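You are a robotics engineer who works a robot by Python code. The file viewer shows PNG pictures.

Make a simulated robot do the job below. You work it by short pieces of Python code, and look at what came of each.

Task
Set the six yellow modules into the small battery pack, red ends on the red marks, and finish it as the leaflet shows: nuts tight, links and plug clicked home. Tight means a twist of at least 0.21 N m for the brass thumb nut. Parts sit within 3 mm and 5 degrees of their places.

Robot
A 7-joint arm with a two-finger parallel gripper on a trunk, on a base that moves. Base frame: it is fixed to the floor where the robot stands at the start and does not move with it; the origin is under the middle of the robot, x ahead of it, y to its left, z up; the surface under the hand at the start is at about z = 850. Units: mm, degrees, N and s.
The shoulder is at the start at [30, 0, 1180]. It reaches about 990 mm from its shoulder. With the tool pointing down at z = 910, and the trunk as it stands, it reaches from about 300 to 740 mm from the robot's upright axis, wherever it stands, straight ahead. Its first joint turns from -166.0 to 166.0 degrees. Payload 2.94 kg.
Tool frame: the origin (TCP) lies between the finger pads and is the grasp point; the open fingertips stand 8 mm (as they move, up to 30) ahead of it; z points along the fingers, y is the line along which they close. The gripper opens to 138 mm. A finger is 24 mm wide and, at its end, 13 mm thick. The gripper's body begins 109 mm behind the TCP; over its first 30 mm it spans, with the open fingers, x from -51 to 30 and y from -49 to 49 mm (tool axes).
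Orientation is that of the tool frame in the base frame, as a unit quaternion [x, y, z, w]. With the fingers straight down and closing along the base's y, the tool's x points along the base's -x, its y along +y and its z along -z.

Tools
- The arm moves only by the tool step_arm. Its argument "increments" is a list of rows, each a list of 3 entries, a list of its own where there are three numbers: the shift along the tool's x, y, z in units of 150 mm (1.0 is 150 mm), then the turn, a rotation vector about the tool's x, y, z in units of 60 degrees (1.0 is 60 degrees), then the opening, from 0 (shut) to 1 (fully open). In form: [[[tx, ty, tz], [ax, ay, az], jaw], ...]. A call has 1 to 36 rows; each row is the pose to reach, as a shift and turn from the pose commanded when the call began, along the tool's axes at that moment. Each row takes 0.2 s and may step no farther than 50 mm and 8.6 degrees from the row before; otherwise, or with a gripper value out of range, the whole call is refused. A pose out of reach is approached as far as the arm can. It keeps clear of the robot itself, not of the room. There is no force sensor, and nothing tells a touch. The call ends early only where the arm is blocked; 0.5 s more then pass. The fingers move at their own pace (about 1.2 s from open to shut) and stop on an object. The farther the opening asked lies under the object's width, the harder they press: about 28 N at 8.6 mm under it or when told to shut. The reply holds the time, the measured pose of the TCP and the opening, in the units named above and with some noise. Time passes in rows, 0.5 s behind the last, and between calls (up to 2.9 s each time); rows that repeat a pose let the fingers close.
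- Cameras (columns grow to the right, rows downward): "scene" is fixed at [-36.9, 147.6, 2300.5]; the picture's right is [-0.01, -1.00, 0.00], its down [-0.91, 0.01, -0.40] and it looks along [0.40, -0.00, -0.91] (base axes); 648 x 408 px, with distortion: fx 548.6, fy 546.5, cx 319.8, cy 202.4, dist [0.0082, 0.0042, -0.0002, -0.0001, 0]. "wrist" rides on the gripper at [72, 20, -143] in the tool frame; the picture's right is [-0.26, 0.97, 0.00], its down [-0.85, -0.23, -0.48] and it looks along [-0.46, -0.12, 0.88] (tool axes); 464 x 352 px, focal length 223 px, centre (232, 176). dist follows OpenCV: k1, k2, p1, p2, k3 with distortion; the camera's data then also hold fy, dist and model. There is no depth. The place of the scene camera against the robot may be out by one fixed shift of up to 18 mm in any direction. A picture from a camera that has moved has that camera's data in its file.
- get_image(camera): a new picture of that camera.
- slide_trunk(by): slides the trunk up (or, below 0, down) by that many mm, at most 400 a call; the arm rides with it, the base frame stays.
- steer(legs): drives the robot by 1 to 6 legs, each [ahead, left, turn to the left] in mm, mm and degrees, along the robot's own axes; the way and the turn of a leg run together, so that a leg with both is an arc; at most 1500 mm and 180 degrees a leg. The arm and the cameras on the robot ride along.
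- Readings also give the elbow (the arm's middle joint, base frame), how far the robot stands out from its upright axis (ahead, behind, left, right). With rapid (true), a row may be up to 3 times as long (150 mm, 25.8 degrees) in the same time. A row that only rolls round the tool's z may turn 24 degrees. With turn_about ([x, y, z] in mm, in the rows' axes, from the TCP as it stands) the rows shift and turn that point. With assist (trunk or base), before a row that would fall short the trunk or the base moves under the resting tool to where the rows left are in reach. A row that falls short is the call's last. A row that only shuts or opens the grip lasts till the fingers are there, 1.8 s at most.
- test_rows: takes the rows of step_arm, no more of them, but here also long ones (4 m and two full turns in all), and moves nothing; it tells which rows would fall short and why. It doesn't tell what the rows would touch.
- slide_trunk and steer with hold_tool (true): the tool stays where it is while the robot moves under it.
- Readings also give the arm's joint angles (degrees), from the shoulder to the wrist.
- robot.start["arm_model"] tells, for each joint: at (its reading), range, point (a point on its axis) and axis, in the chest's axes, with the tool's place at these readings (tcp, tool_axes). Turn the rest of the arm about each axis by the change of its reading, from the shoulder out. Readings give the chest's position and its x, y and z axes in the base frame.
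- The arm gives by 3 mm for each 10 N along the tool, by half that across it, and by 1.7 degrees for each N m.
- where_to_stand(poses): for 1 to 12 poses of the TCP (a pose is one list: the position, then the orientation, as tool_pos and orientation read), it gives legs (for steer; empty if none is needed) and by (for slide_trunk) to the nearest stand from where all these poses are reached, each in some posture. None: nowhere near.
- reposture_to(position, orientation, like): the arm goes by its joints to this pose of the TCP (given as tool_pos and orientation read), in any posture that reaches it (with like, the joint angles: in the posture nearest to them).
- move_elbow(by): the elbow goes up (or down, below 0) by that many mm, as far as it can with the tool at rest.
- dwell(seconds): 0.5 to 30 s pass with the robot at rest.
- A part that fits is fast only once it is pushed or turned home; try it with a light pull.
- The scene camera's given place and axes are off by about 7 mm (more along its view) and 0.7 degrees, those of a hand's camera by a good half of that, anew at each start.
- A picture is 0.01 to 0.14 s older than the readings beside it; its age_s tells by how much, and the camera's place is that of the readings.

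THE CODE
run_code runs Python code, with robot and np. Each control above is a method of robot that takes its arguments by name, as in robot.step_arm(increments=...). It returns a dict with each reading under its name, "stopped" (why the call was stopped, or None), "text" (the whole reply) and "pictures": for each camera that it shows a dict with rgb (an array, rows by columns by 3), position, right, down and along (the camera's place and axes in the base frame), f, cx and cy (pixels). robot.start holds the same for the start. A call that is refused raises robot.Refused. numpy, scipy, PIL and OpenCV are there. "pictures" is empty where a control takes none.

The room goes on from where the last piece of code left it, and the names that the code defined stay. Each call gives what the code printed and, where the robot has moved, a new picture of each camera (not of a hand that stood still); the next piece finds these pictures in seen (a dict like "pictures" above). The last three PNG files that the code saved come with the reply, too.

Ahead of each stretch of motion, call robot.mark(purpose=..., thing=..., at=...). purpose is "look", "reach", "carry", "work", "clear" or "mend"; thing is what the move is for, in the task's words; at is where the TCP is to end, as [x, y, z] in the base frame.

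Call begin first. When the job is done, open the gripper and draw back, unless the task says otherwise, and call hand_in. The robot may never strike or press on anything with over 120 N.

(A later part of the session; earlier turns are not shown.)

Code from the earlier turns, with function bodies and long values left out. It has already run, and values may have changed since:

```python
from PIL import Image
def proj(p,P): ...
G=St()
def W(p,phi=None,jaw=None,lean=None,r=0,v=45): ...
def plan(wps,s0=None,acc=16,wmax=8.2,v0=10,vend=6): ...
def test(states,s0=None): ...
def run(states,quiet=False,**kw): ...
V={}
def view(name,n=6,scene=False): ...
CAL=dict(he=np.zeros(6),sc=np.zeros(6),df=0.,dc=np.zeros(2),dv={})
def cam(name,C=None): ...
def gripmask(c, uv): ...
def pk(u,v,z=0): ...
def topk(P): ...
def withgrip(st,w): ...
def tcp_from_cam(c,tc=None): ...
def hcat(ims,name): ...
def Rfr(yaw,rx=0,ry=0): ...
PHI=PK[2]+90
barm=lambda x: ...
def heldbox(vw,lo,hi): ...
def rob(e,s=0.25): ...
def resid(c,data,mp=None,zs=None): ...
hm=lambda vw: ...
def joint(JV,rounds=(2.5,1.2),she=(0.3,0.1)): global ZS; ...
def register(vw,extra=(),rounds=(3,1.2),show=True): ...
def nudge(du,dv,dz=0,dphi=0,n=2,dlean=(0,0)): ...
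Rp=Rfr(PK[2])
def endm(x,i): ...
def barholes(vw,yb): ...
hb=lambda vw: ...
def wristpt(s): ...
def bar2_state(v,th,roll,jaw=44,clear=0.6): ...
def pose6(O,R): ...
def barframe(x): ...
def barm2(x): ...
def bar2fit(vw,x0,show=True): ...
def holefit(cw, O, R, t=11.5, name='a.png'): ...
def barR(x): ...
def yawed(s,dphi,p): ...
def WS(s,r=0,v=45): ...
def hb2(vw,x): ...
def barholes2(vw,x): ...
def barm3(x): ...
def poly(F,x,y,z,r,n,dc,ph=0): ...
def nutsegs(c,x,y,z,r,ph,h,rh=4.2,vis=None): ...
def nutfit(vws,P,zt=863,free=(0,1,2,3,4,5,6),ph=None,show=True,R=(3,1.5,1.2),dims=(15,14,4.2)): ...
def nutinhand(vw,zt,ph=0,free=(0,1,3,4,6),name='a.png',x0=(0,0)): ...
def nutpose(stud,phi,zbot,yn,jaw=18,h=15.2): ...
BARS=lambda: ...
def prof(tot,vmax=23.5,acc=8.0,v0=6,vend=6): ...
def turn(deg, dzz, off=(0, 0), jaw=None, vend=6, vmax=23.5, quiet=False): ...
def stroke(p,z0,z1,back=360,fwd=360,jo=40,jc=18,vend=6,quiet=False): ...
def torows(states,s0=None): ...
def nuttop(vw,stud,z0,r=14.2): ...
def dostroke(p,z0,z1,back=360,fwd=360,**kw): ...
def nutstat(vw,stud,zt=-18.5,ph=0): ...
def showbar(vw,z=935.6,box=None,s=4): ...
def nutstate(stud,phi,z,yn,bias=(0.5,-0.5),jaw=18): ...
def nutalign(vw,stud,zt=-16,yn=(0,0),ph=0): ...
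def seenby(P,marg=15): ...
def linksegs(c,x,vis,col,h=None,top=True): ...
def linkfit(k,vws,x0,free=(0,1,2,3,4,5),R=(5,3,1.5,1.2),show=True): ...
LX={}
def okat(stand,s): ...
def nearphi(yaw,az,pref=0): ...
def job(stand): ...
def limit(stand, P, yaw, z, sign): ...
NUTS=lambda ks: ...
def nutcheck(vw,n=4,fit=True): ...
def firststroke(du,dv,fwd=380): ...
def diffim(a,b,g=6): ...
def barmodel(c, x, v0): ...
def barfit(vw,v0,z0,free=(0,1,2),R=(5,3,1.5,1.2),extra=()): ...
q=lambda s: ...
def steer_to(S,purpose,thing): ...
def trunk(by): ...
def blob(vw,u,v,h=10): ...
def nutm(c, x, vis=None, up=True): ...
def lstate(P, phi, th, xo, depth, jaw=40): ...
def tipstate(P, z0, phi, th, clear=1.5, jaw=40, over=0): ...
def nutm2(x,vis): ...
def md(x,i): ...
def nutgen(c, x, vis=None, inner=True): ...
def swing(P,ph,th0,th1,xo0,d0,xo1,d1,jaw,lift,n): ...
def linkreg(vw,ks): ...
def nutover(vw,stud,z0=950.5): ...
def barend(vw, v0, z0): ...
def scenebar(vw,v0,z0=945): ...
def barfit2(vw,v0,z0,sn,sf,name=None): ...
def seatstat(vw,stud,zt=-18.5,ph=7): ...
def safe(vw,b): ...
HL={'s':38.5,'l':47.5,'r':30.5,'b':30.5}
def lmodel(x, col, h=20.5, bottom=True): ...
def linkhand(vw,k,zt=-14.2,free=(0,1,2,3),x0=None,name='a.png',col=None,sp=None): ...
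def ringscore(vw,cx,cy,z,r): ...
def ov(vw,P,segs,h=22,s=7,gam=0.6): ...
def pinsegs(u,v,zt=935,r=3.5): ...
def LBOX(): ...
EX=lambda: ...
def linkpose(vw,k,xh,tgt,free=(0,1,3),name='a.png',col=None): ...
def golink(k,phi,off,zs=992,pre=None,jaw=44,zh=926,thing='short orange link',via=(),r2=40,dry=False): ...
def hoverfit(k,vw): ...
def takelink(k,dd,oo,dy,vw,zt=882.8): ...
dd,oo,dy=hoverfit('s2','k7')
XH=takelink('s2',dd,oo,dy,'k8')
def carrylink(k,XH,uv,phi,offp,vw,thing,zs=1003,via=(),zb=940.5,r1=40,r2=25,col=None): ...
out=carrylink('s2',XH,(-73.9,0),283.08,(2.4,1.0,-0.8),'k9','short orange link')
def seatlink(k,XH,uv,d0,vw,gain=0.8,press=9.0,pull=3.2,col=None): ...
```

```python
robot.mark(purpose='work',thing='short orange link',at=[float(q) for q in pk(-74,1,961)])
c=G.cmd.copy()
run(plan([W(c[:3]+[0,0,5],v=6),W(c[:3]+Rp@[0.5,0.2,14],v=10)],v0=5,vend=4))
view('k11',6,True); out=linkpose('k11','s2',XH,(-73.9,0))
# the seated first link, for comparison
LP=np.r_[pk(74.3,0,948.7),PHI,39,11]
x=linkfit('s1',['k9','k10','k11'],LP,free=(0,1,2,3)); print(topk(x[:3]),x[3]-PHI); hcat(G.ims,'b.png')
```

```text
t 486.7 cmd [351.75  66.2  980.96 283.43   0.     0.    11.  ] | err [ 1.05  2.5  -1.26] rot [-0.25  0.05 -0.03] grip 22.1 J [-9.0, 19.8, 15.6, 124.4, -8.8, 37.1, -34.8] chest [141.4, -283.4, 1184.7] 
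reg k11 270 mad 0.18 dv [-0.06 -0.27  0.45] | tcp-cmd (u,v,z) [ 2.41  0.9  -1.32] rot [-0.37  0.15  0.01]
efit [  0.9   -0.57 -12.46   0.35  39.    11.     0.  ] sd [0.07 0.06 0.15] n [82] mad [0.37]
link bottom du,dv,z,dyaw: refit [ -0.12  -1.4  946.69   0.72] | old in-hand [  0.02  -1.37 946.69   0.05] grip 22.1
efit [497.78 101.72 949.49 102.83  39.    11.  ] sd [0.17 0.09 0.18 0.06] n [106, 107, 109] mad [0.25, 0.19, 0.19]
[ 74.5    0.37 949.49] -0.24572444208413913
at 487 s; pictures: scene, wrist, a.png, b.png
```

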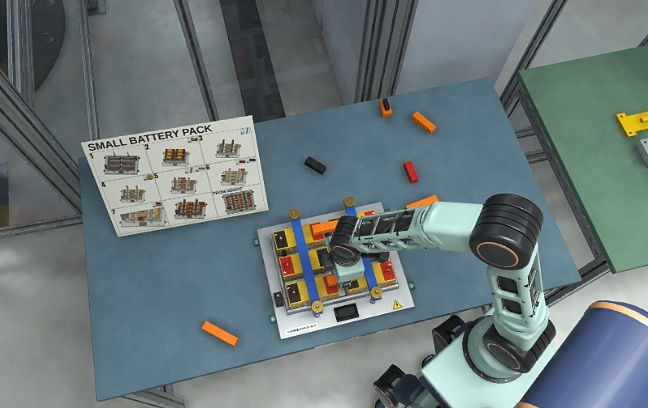

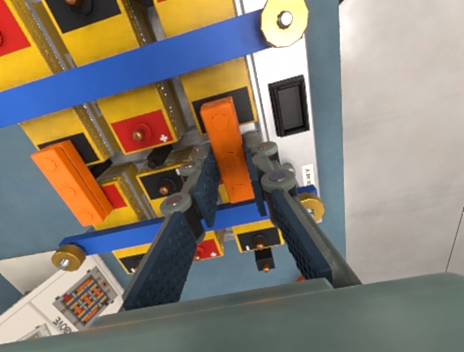

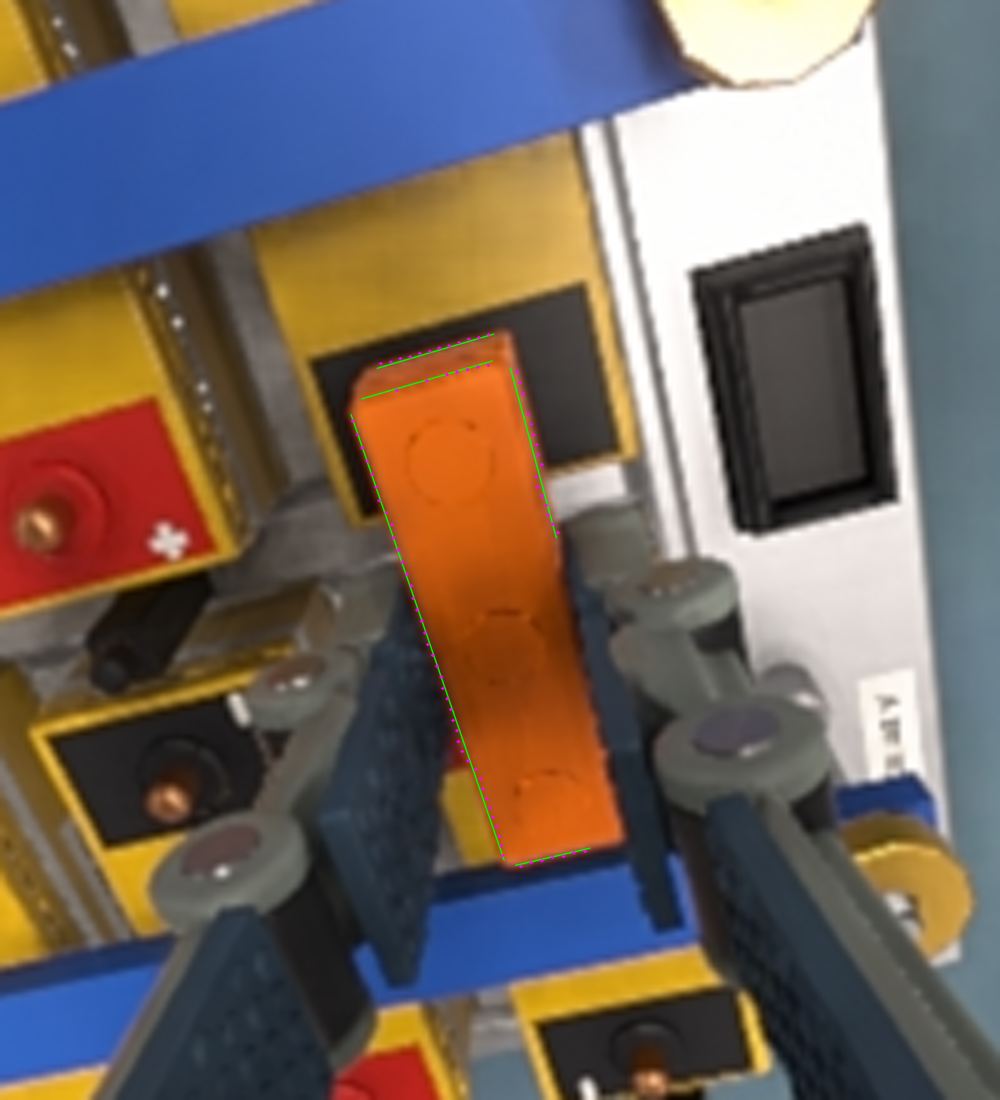

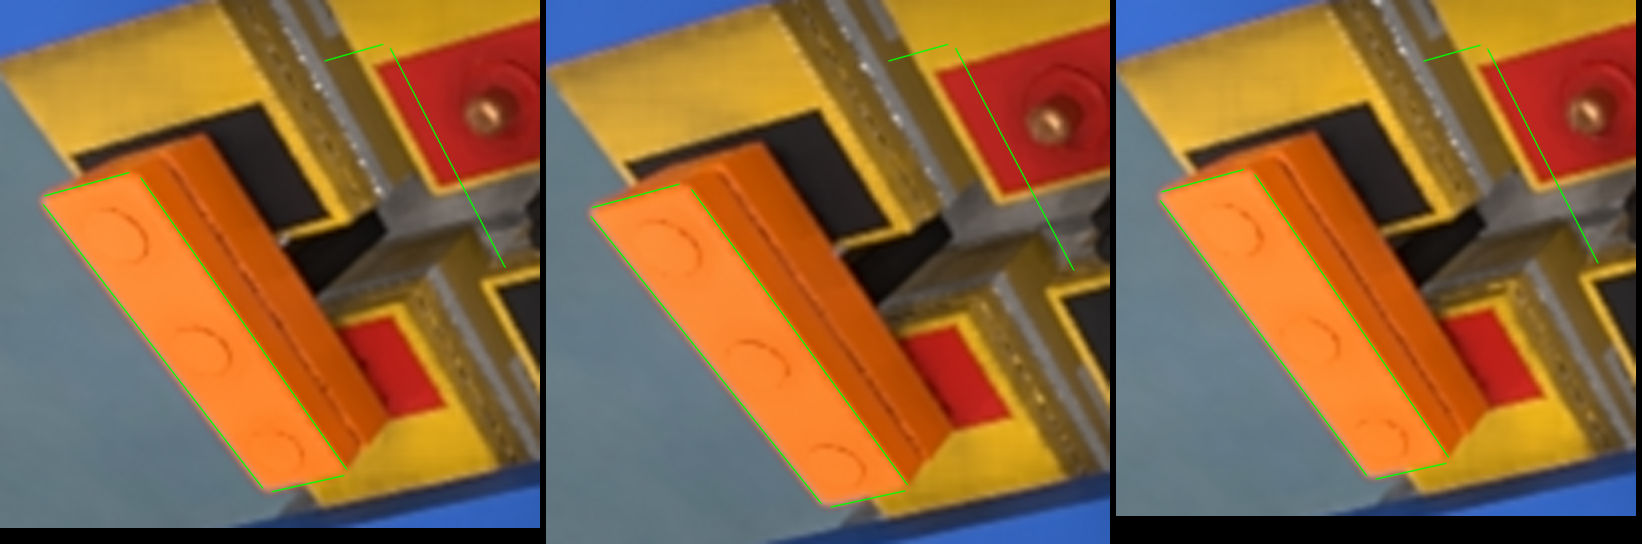

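```python
print(seatlink('s2',XH,(-73.9,0),np.array([-0.1,-0.8,946.69,0]),'k12',gain=1.0,press=10.5))
```

```text
t 487.8 cmd [351.67  67.   961.67 283.43   0.     0.    11.  ] | err [0.33 2.3  1.53] rot [-0.25  0.05 -0.03] grip 22.1 J [-9.9, 22.1, 14.9, 124.8, -10.0, 34.3, -33.6] chest [141.3, -283.6, 1184.8] 
contact ez 2.7900000000000773
t 488.6 cmd [351.67  67.   952.17 283.43   0.     0.    11.  ] | err [0.83 3.7  9.13] rot [-0.07 -0.09 -0.03] grip 22.1 J [-10.0, 22.5, 14.7, 124.5, -10.2, 34.2, -33.4] chest [139.1, -286.4, 1184.9] 
t 489.5 cmd [351.67  67.   965.76 283.43   0.     0.    11.  ] | err [ 0.93  3.8  -4.46] rot [-0.16 -0.02 -0.03] grip 22.1 J [-9.9, 22.0, 14.9, 124.9, -10.0, 34.2, -33.5] chest [141.4, -284.3, 1182.7] 
pressed z 961.3 pulled z 961.3 pull mm 3.2000000000000455
reg k12 237 mad 0.18 dv [ 1.13 -0.03  0.57] | tcp-cmd (u,v,z) [ 2.24  1.48 -3.84] rot [-0.22 -0.05  0.07]
efit [  1.03  -0.5  -12.39  -0.65  39.    11.     0.  ] sd [0.08 0.07 0.29 0.14] n [83] mad [0.26]
link bottom du,dv,z,dyaw: refit [  0.    -0.05 929.03  -0.23] | old in-hand [  0.07   0.11 928.96   0.1 ] grip 22.1
True
at 490 s; pictures: scene, wrist, a.png
```

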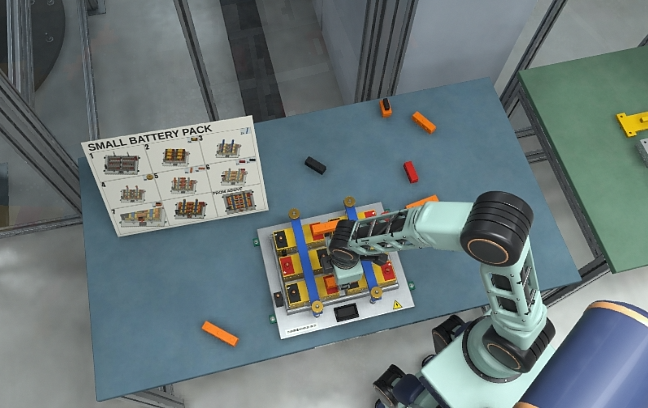

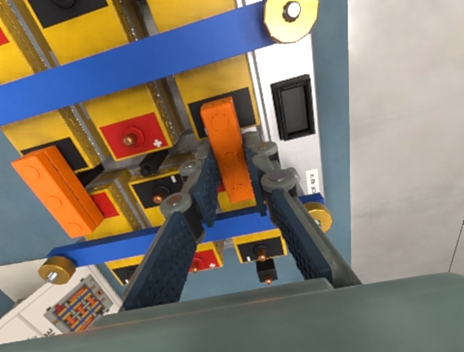

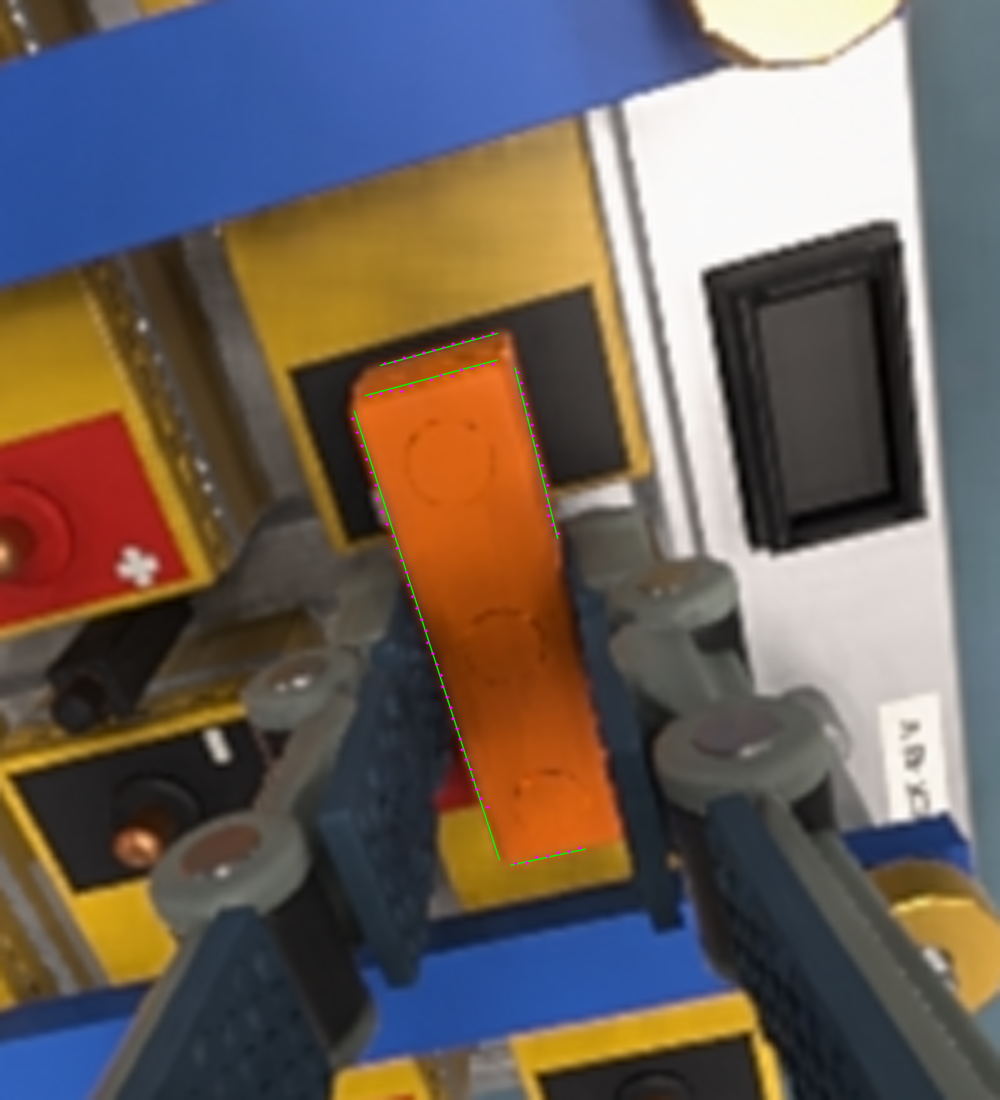

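```python
G.links.append((-73.9,0,90,39))
if golink('s3',223.4,np.array([1.0,1.0,-1.0]),pre=G.cmd[2]-3.2): dd,oo,dy=hoverfit('s3','k13')
```

```text
18 rows: every row is in reach
t 494.1 cmd [ 870.58 -204.52  927.    223.4     0.      0.     44.  ] | err [-0.88  2.62  1.6 ] rot [-0.21 -0.08 -0.07] grip 43.3 J [31.9, 77.0, -3.6, 23.9, 3.5, 79.2, -38.8] chest [140.9, -284.9, 1183.7] 
efit [ 871.29 -204.76  869.   -136.66   39.     11.  ] sd [0.05 0.05 0.1 ] n [160] mad [0.34]
link-tcp [  2.21  -0.68 -57.96] tcp-cmd [-1.5   0.44 -0.04] dyaw 0.054444299648082506 rot [-0.12 -0.02 -0.11]
at 494 s; pictures: scene, wrist, a.png
```

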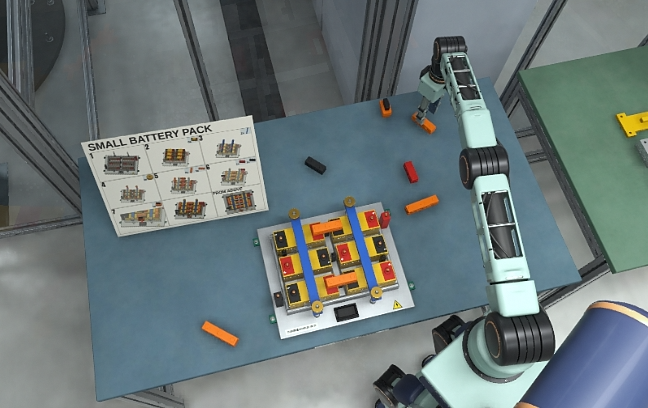

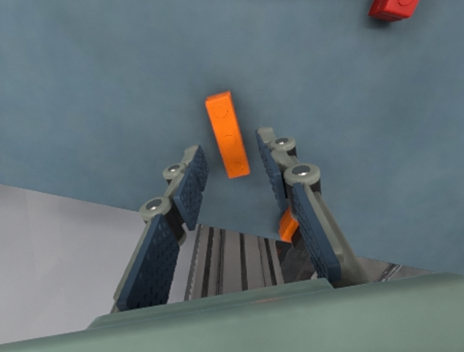

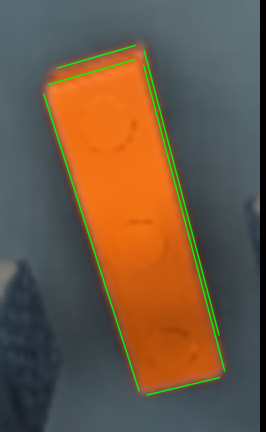

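```python
XH=takelink('s3',dd,oo,dy,'k14',zt=882.6); print(XH)
```

```text
4 rows: every row is in reach
t 495.7 cmd [ 872.79 -205.2   882.64  223.45    0.      0.     11.  ] | err [-1.19 -0.1  -0.14] rot [-0.15  0.06 -0.13] grip 21.9 J [32.3, 84.7, -3.5, 15.7, 3.5, 79.7, -38.7] chest [141.0, -284.9, 1183.7] 
tcp z 882.1565953514114
efit [ -0.54  -0.28 -13.16  -0.29  39.    11.     0.  ] sd [0.04 0.05 0.1 ] n [78] mad [0.16]
efit [ -0.4   -0.38 -12.56  -0.23  39.    11.     0.  ] sd [0.07 0.06 0.23 0.1 ] n [78] mad [0.14]
[ -0.47  -0.33 -12.86  -0.26  39.    11.     0.  ]
at 496 s; pictures: scene, wrist, a.png
```

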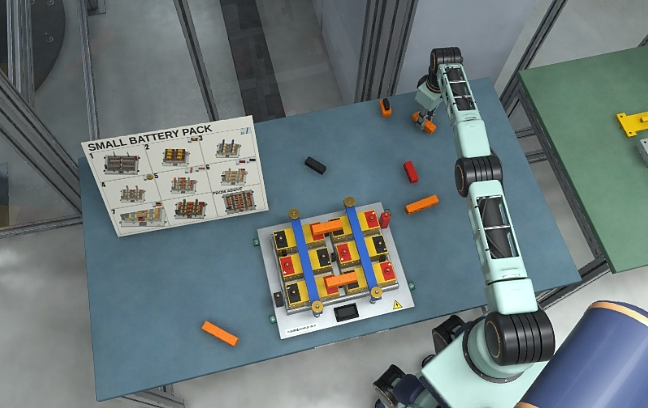

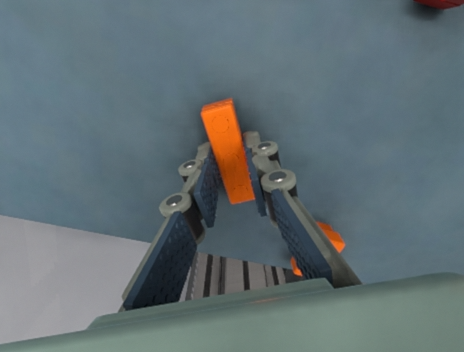

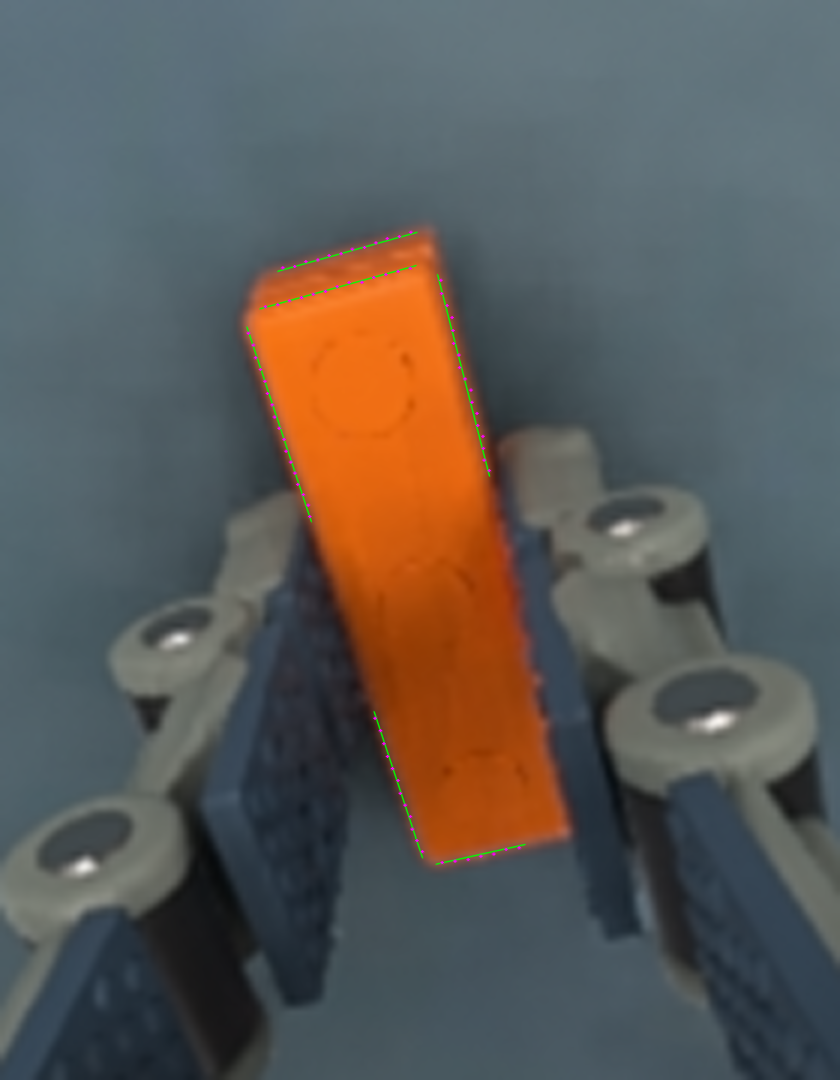

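```python
out=carrylink('s3',XH,(0.2,0.1),283.08,(2.4,1.5,-1.0),'k15','short orange link',r1=85,zs=1000)
```

```text
17 rows: every row is in reach
t 499.6 cmd [423.75  82.22 974.86 283.34   0.     0.    11.  ] | err [1.05 2.78 0.14] rot [-0.27  0.21  0.15] grip 21.9 J [-4.1, 26.4, 13.7, 114.2, -9.3, 40.7, -42.1] chest [140.9, -285.0, 1183.7] 
reg k15 210 mad 0.16 dv [-0.85  0.38 -0.9 ] | tcp-cmd (u,v,z) [ 2.2  0.6 -0.7] rot [-0.15  0.14  0.06]
efit [ -0.5   -0.59 -12.86   0.02  39.    11.     0.  ] sd [0.05 0.06 0.15] n [85] mad [0.23]
link bottom du,dv,z,dyaw: refit [ -0.7   -0.96 940.8    0.34] | old in-hand [ -0.43  -0.99 940.8    0.06] grip 21.9
at 500 s; pictures: scene, wrist, a.png
```

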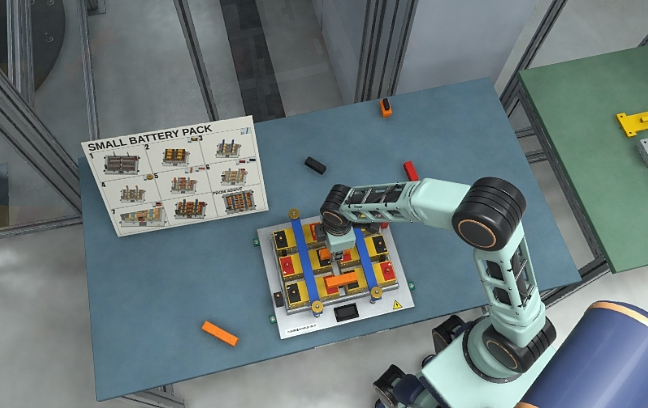

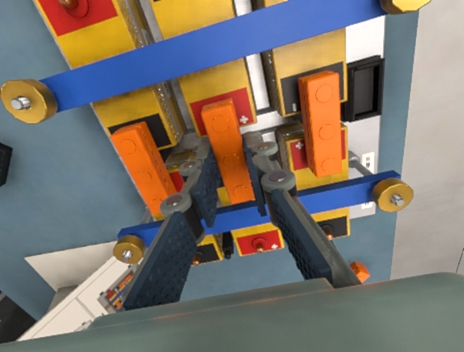

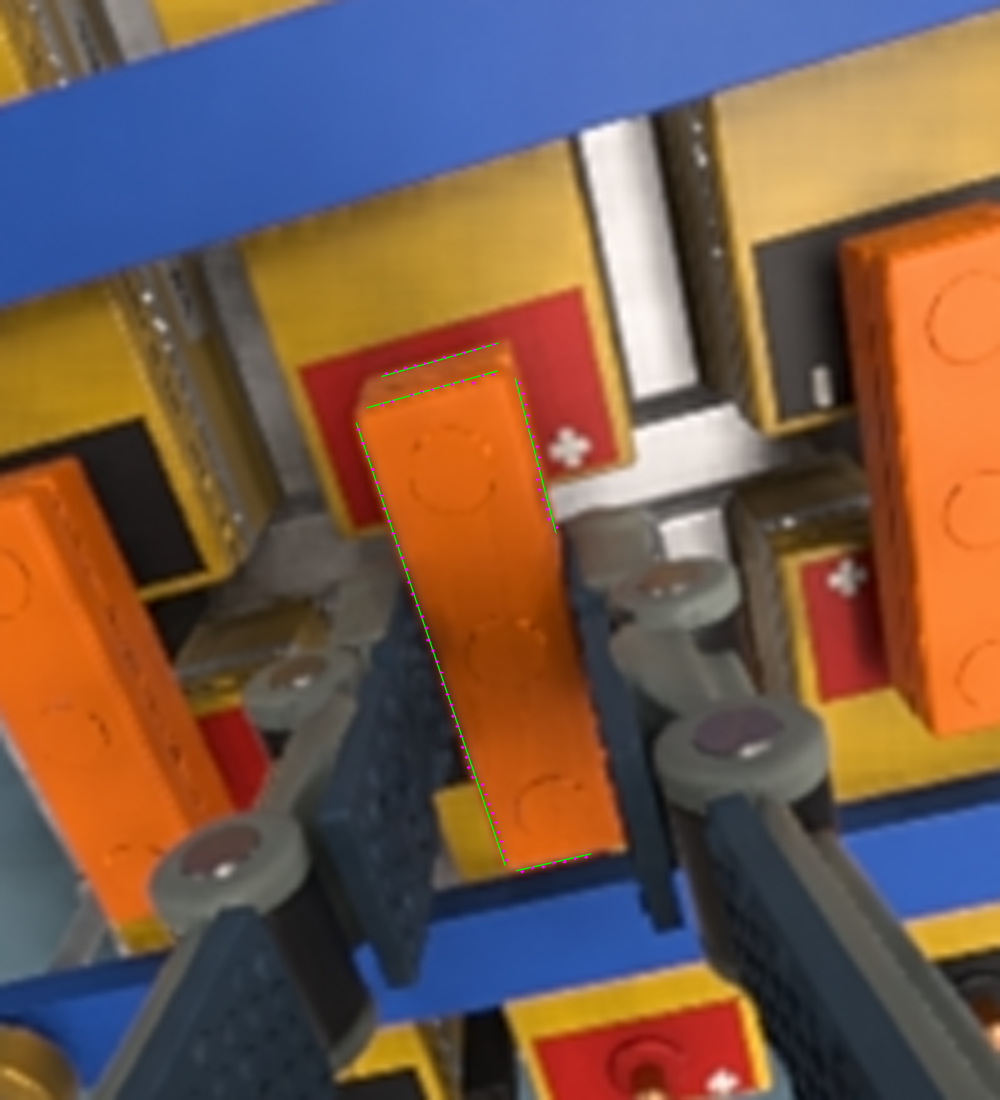

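```python
def seatlink(k,XH,uv,d0,vw,gain=0.8,press=10.5,pull=3.0,col=None):
    c=G.cmd.copy(); e0=np.array(G.last['tool_pos'])[2]-c[2]; xy=c[:3]+Rp@np.r_[-gain*d0[:2],0]; zc=c[2]-(d0[2]-929.0); ph=c[3]-gain*d0[3]
    run(plan([W(np.r_[xy[:2],c[2]-3],ph,v=5),W(np.r_[xy[:2],zc-1],v=4)],v0=4,vend=3))
    ez=np.array(G.last['tool_pos'])[2]-G.cmd[2]-e0; print('contact ez',ez)
    if ez>4.5:
        view(vw,6,True); linkpose(vw,k,XH,uv,free=(0,1,2,3),col=col); return False
    robot.mark(purpose='work',thing=G.held,at=[float(q) for q in np.r_[xy[:2],zc]])
    run(plan([W(np.r_[xy[:2],zc-press],v=4)],v0=4,vend=3)); z1=G.last['tool_pos'][2]
    run(plan([W(np.r_[xy[:2],z1-e0+pull],v=6)],v0=5,vend=3)); z2=G.last['tool_pos'][2]
    print('pressed z',z1,'pulled z',z2,'pull mm',G.cmd[2]+e0-z2)
    view(vw,6,True); linkpose(vw,k,XH,uv,free=(0,1,2,3),col=col); return z2-z1<0.7
print(seatlink('s3',XH,(0.2,0.1),out[1],'k16'))
```

```text
t 500.6 cmd [423.91  83.07 962.06 283.29   0.     0.    11.  ] | err [ 0.79  1.93 -0.16] rot [-0.09  0.07  0.2 ] grip 21.9 J [-4.6, 28.0, 13.3, 114.4, -9.9, 38.9, -41.4] chest [140.8, -285.1, 1183.8] 
contact ez -0.30095788447135874
t 501.4 cmd [423.91  83.07 952.56 283.29   0.     0.    11.  ] | err [0.79 1.93 9.34] rot [-0.09  0.07  0.2 ] grip 21.9 J [-4.6, 28.3, 13.3, 114.1, -10.0, 38.9, -41.4] chest [138.3, -286.3, 1184.4] 
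t 502.2 cmd [423.91  83.07 964.76 283.29   0.     0.    11.  ] | err [ 0.79  1.93 -2.86] rot [-0.18  0.14  0.2 ] grip 21.9 J [-4.5, 27.8, 13.4, 114.5, -9.9, 38.9, -41.5] chest [140.2, -283.5, 1184.5] 
pressed z 961.9 pulled z 961.9 pull mm 3.0
reg k16 207 mad 0.11 dv [ 0.41 -0.09  0.39] | tcp-cmd (u,v,z) [ 2.49  1.1  -2.82] rot [-0.17  0.11  0.11]
efit [ -0.6   -0.26 -13.48  -0.35  39.    11.     0.  ] sd [0.07 0.06 0.25 0.12] n [81] mad [0.15]
link bottom du,dv,z,dyaw: refit [  0.29   0.42 927.95  -0.02] | old in-hand [  0.22   0.29 928.58   0.06] grip 21.9
True
at 502 s; pictures: scene, wrist, a.png
```

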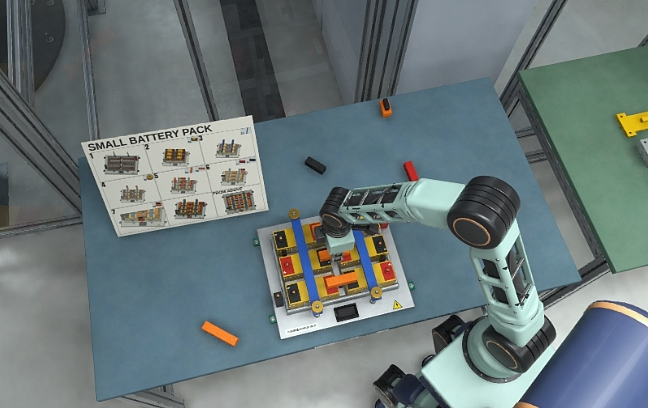

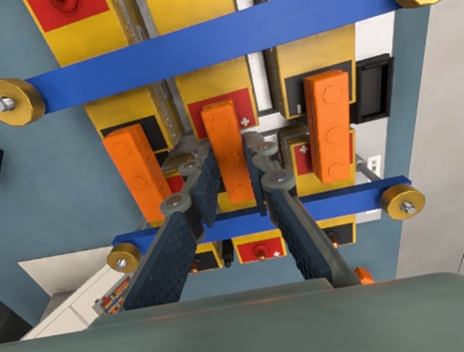

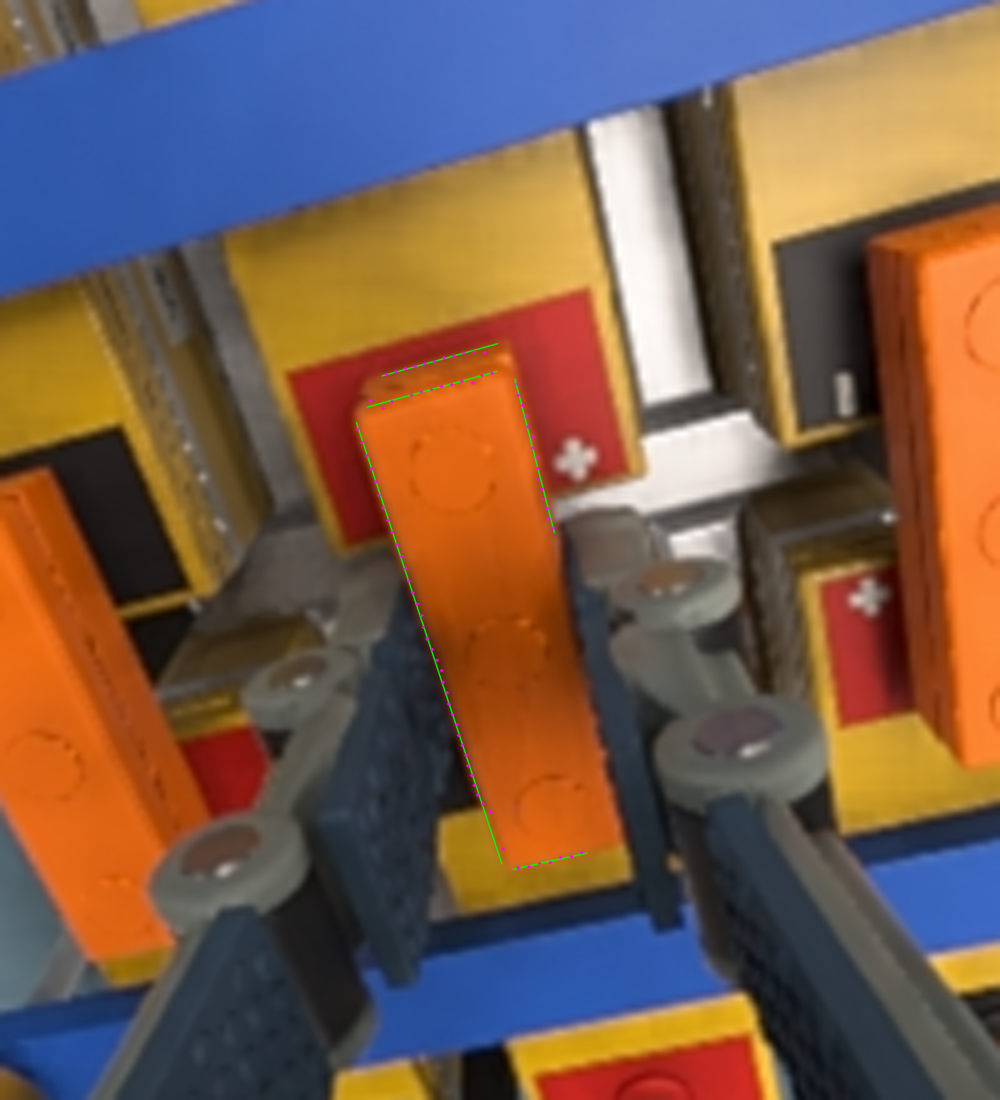

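```python
G.links.append((0.3,0.2,90,39))
if golink('l1',241.7,np.array([1.5,2.0,-0.5]),pre=G.cmd[2]-3.0,thing='long orange link'): dd,oo,dy=hoverfit('l1','k17')
```

```text
13 rows: every row is in reach
t 505.7 cmd [234.72 376.44 926.5  241.7    0.     0.    44.  ] | err [ 3.48  3.66 -1.5 ] rot [-0.2  -0.12  0.05] grip 43.5 J [-42.9, 60.0, 5.8, 58.9, -5.8, 61.6, 24.9] chest [139.9, -283.8, 1185.0] 
efit [ 236.95  376.95  869.   -118.3    48.     11.  ] sd [0.05 0.06 0.08] n [156] mad [0.32]
link-tcp [ -0.97  -1.51 -55.29] tcp-cmd [ 3.2   2.03 -2.21] dyaw 0.047262522348376024 rot [-0.32 -0.09 -0.05]
at 506 s; pictures: scene, wrist, a.png
```

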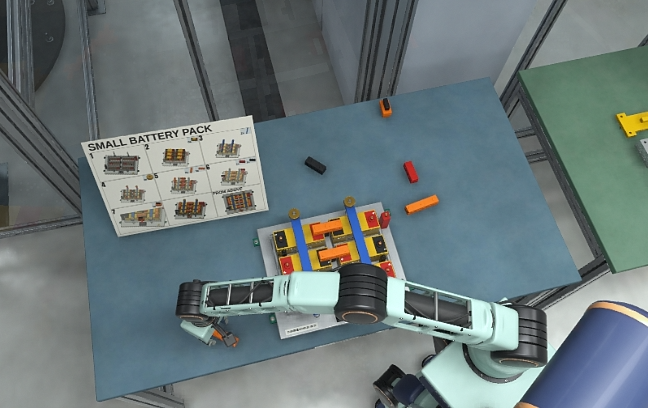

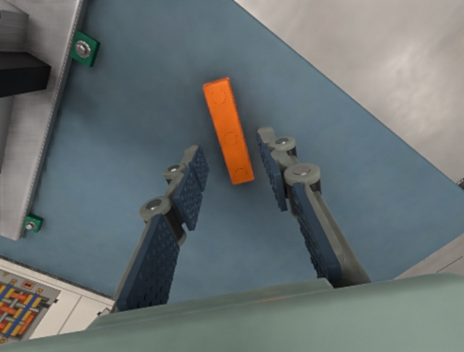

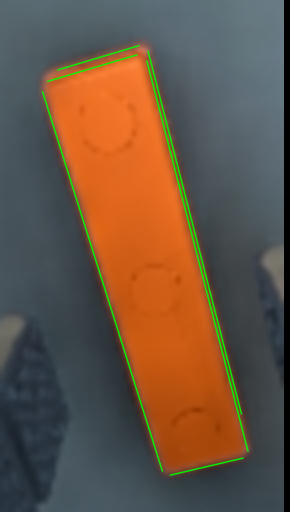

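```python
XH=takelink('l1',dd,oo,dy,'k18',zt=882.4); print(XH)
```

```text
4 rows: every row is in reach
t 507.4 cmd [233.75 374.93 884.61 241.75   0.     0.    11.  ] | err [ 2.55  2.27 -0.71] rot [-0.2  -0.12  0.  ] grip 22.1 J [-43.1, 63.2, 5.6, 59.9, -6.0, 57.4, 25.1] chest [139.9, -283.8, 1185.0] 
tcp z 882.7517418521516
efit [ -1.17  -0.27 -13.75  -0.33  48.    11.     0.  ] sd [0.05 0.04 0.07] n [96] mad [0.18]
efit [ -1.1   -0.32 -13.45  -0.33  48.    11.     0.  ] sd [0.07 0.05 0.21 0.07] n [96] mad [0.18]
[ -1.13  -0.3  -13.6   -0.33  48.    11.     0.  ]
at 507 s; pictures: scene, wrist, a.png
```

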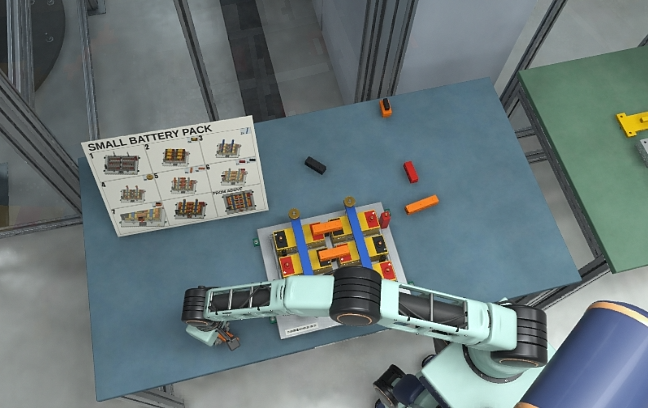

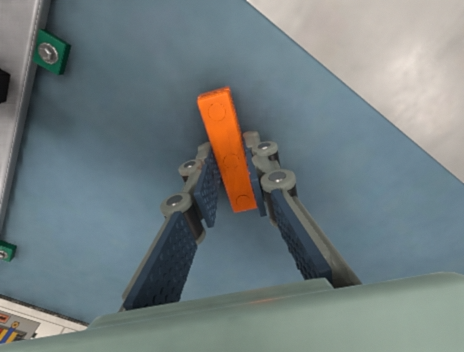

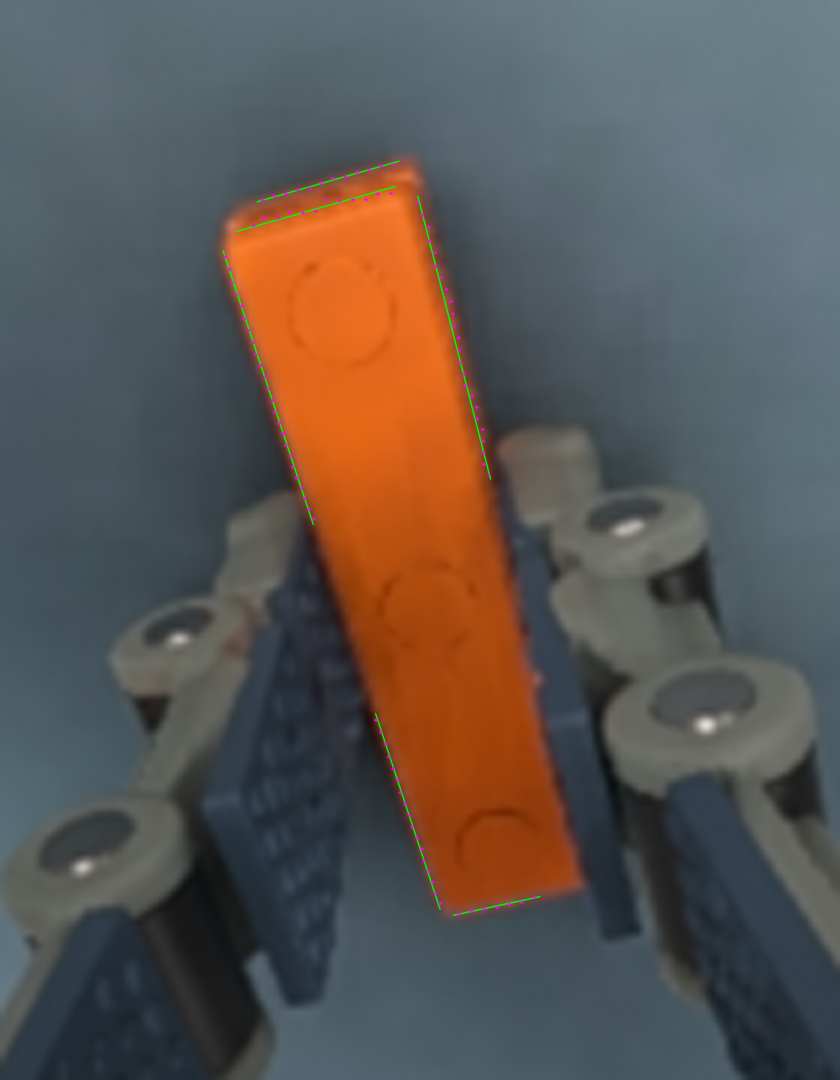

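```python
def bestviews(P,n=5,cands=None):
    out=[]
    for w in (cands or CAL['dv']):
        if w not in V or 'tp' not in V[w]: continue
        c=cam(w); d=P-c['position']
        if d@c['along']<30: continue
        u=proj(c,[P])
        if not(30<u[0,0]<434 and 25<u[0,1]<270) or gripmask(c,u)[0]: continue
        out.append((np.linalg.norm(d),w))
    out.sort(); return [w for _,w in out]
for P in [(37,124),(-37,-124),(74,-164),(-74,164),(-141,0)]:
    print(P,bestviews(pk(*P,935))[:25])
```

```text
(37, 124) ['d5', 'a2', 'd4', 'd2', 'h5', 'n12', 'n13', 'n17', 'n16', 'n14', 'n15', 'b2', 's18', 's20', 's19', 'a1', 'n18', 'n20', 'n5b', 'k16', 'n4', 'n3', 'n2', 'k15', 'n7']
(-37, -124) ['g7', 'e3', 's11', 'r18', 's5', 'g6', 's12', 's6', 's13', 's9', 's10', 's4', 's8', 'g4', 's7', 'e2', 'g5', 'g2', 's3', 'g3', 's2', 'p13', 'r16', 'p12', 'p11']
(74, -164) ['s16', 's17', 'p13', 'p12', 'r16', 'p11', 'p7', 'p6', 'p5', 'p4', 'p10', 'p3', 'p9', 'p2', 'p8', 'c2', 'f4', 'd0', 'f2']
(-74, 164) ['b2', 'd5', 'd2', 'd4', 'q6', 'n8', 'n9', 'h3', 'a1', 's19', 'w0', 'w1']
(-141, 0) ['f5', 'n7', 'n9', 'n8', 'n6', 'f4', 's10', 's8', 's9', 'k12', 'f2', 's7', 'k10', 'k9', 's5', 'k11', 's4', 's3', 's2', 'k16', 's13', 'r18', 's11', 'k15', 's6']
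at 507 s; pictures: none, as the robot has not moved
```

```python
rows=[]
for (u,v),pins,vs in [((37,124),[(0,124),(37,124),(74,124)],['n12','n13','n14','n15']),((-37,-124),[(0,-124),(-37,-124),(-74,-124)],['s11','s5','s12','s9']),((74,-150),[(74,-124),(74,-164)],['s16','s17','p13','p7']),((-74,150),[(-74,124),(-74,164)],['b2','d5','n8','n9'])]:
    sg=sum([pinsegs(*p,zt=935.7) for p in pins],[])
    rows.append(np.hstack([ov(w,pk(u,v,932),sg,h=60,s=3) for w in vs]))
Image.fromarray(np.vstack(rows)).save('a.png')
```

```text
at 507 s; pictures: a.png
```

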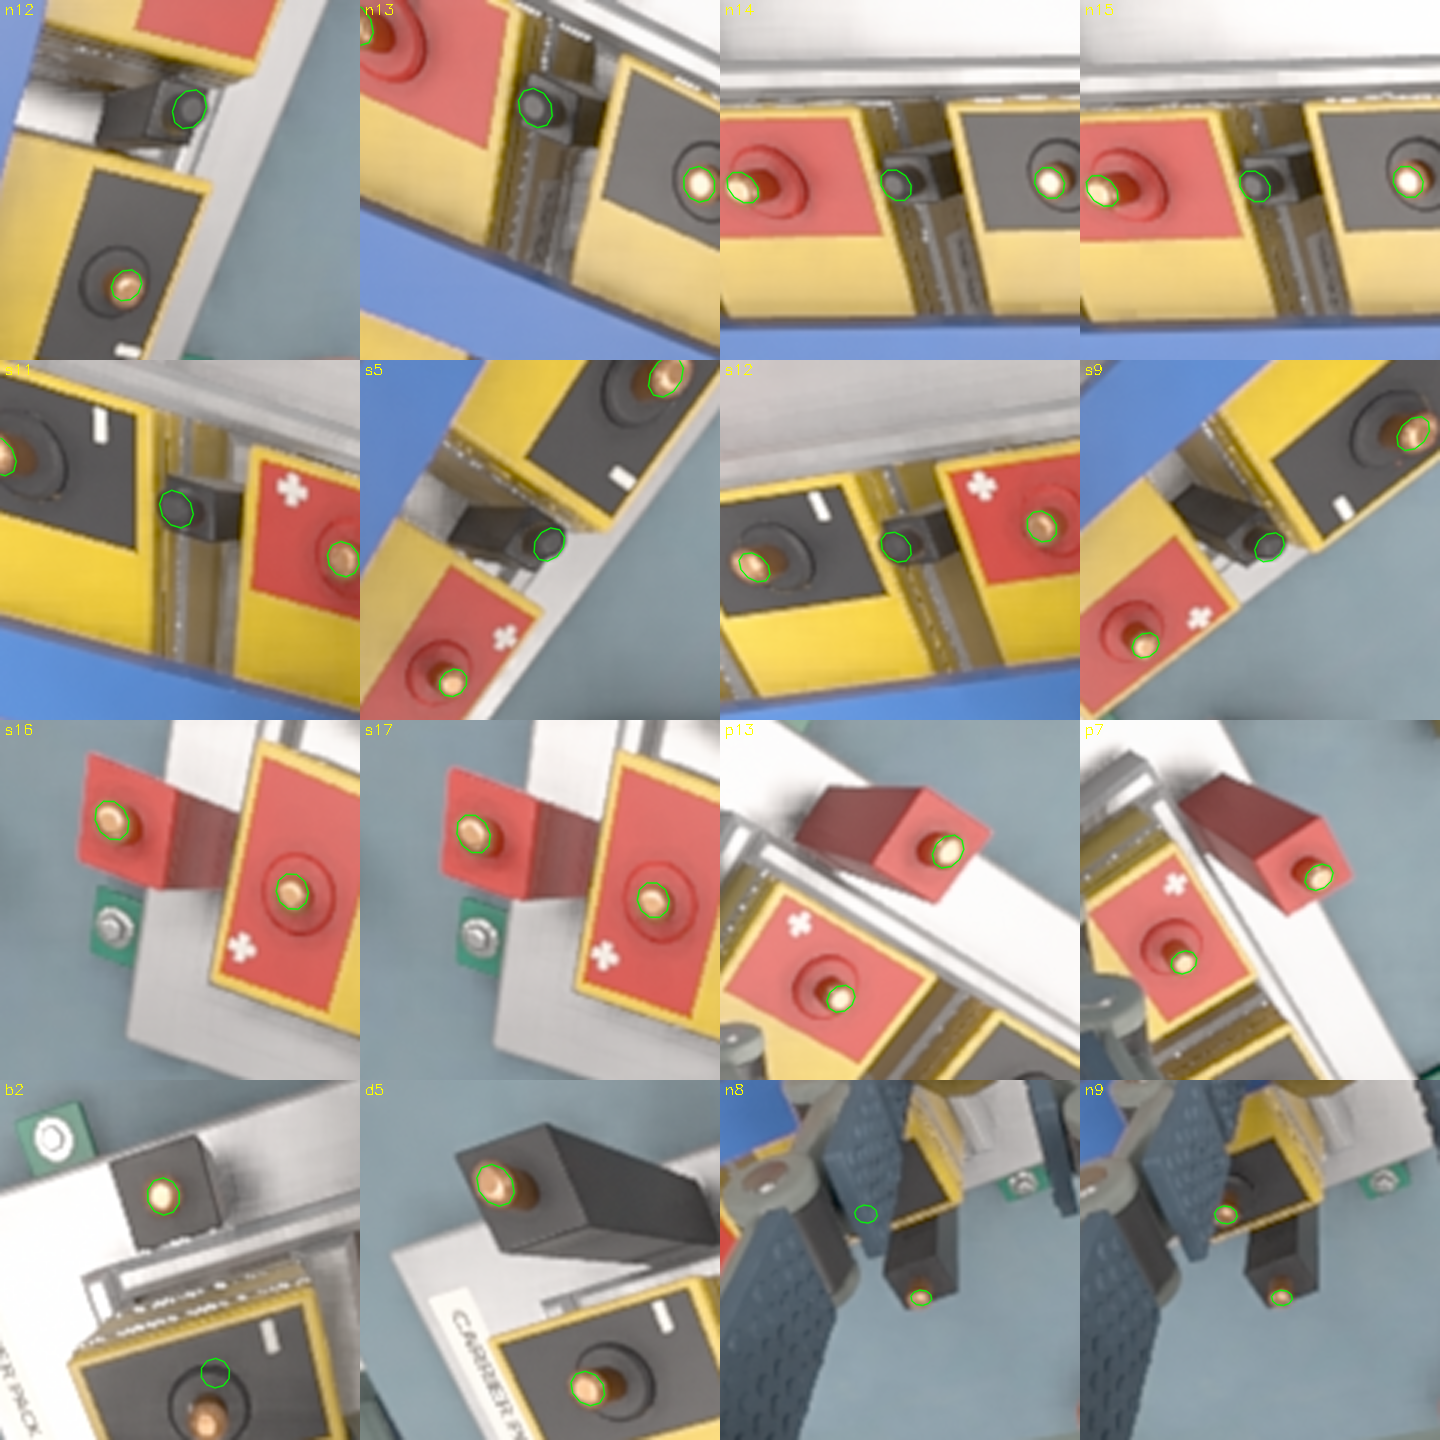

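```python
out=carrylink('l1',XH,(37.2,124.0),193.08,(1.9,1.4,-1.2),'k19','long orange link',r1=60,zs=996)
```

```text
11 rows: every row is in reach
t 510.1 cmd [430.87 211.5  975.8  193.41   0.     0.    11.  ] | err [ 0.33  2.4  -0.3 ] rot [-0.35  0.07  0.26] grip 22.1 J [-26.9, 39.8, -5.3, 89.0, 4.2, 51.6, 44.4] chest [139.8, -284.0, 1185.0] 
reg k19 303 mad 0.16 dv [1.11 0.21 0.44] | tcp-cmd (u,v,z) [ 0.51  1.35 -0.91] rot [-0.33  0.13  0.2 ]
efit [ -1.29  -0.22 -13.6    0.7   48.    11.     0.  ] sd [0.06 0.06 0.12] n [82] mad [0.34]
link bottom du,dv,z,dyaw: refit [ -1.32  -0.17 940.78   1.23] | old in-hand [ -1.48  -0.1  940.78   0.2 ] grip 22.1
at 510 s; pictures: scene, wrist, a.png
```

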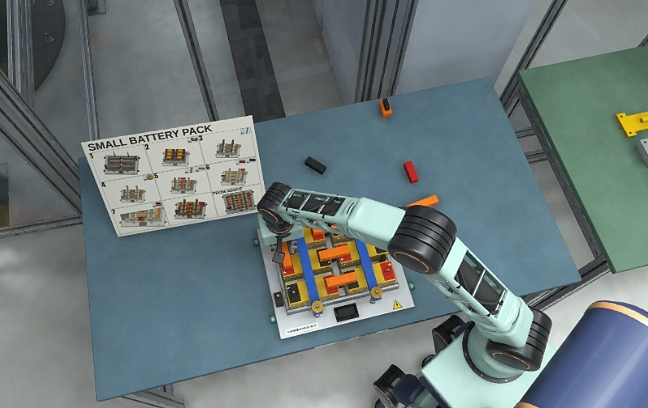

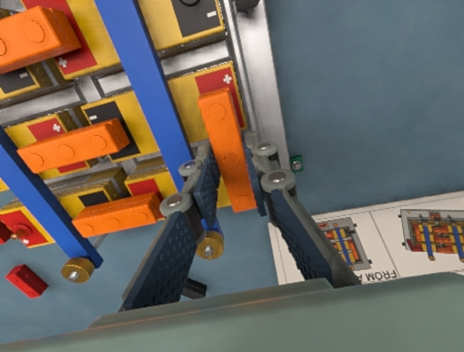

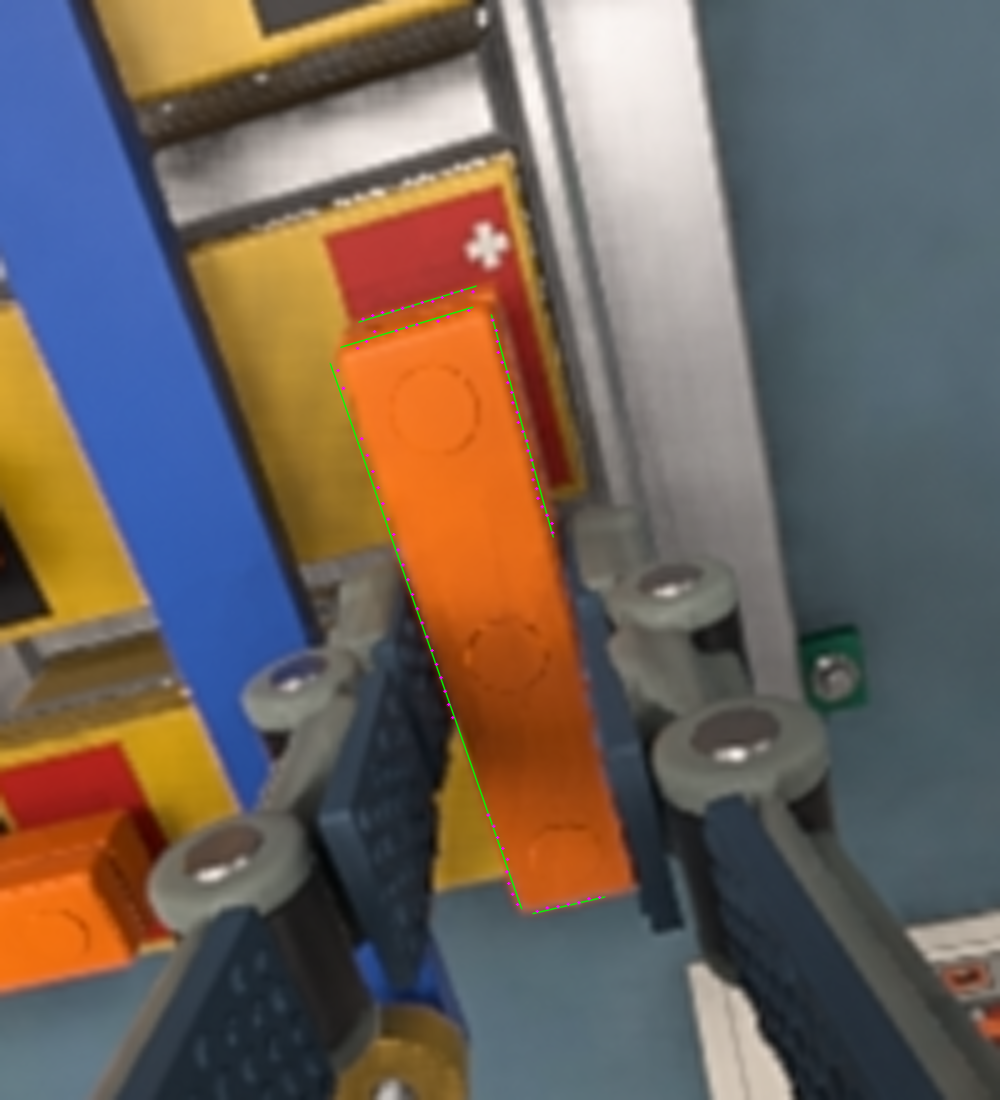

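```python
print(seatlink('l1',XH,(37.2,124.0),out[1],'k20',gain=0.9))
```

```text
t 511.2 cmd [432.14 211.89 963.02 193.23   0.     0.    11.  ] | err [-0.54  1.81  0.78] rot [-0.35  0.07 -0.14] grip 22.1 J [-26.7, 41.1, -5.3, 88.8, 4.4, 50.6, 44.7] chest [140.8, -284.5, 1184.2] 
contact ez 1.0822195330846398
t 512.0 cmd [432.14 211.89 953.52 193.23   0.     0.    11.  ] | err [-0.54  1.71 10.18] rot [-0.23 -0.03 -0.14] grip 22.1 J [-26.6, 41.4, -5.2, 88.6, 4.5, 50.6, 44.6] chest [140.0, -287.7, 1184.5] 
t 512.8 cmd [432.14 211.89 967.   193.23   0.     0.    11.  ] | err [-0.54  1.81 -3.3 ] rot [-0.24  0.09 -0.14] grip 22.1 J [-26.7, 40.8, -5.2, 89.2, 4.5, 50.4, 44.6] chest [140.6, -284.6, 1185.0] 
pressed z 963.7 pulled z 963.7 pull mm 3.0
reg k20 298 mad 0.17 dv [0.68 0.24 0.58] | tcp-cmd (u,v,z) [ 0.92  1.48 -3.33] rot [-0.21  0.22 -0.12]
efit [ -1.46  -0.17 -14.26   0.61  48.    11.     0.  ] sd [0.07 0.06 0.22 0.1 ] n [86] mad [0.24]
link bottom du,dv,z,dyaw: refit [  0.54   0.05 928.91   0.63] | old in-hand [  0.21   0.18 929.56  -0.31] grip 22.1
True
at 513 s; pictures: scene, wrist, a.png
```

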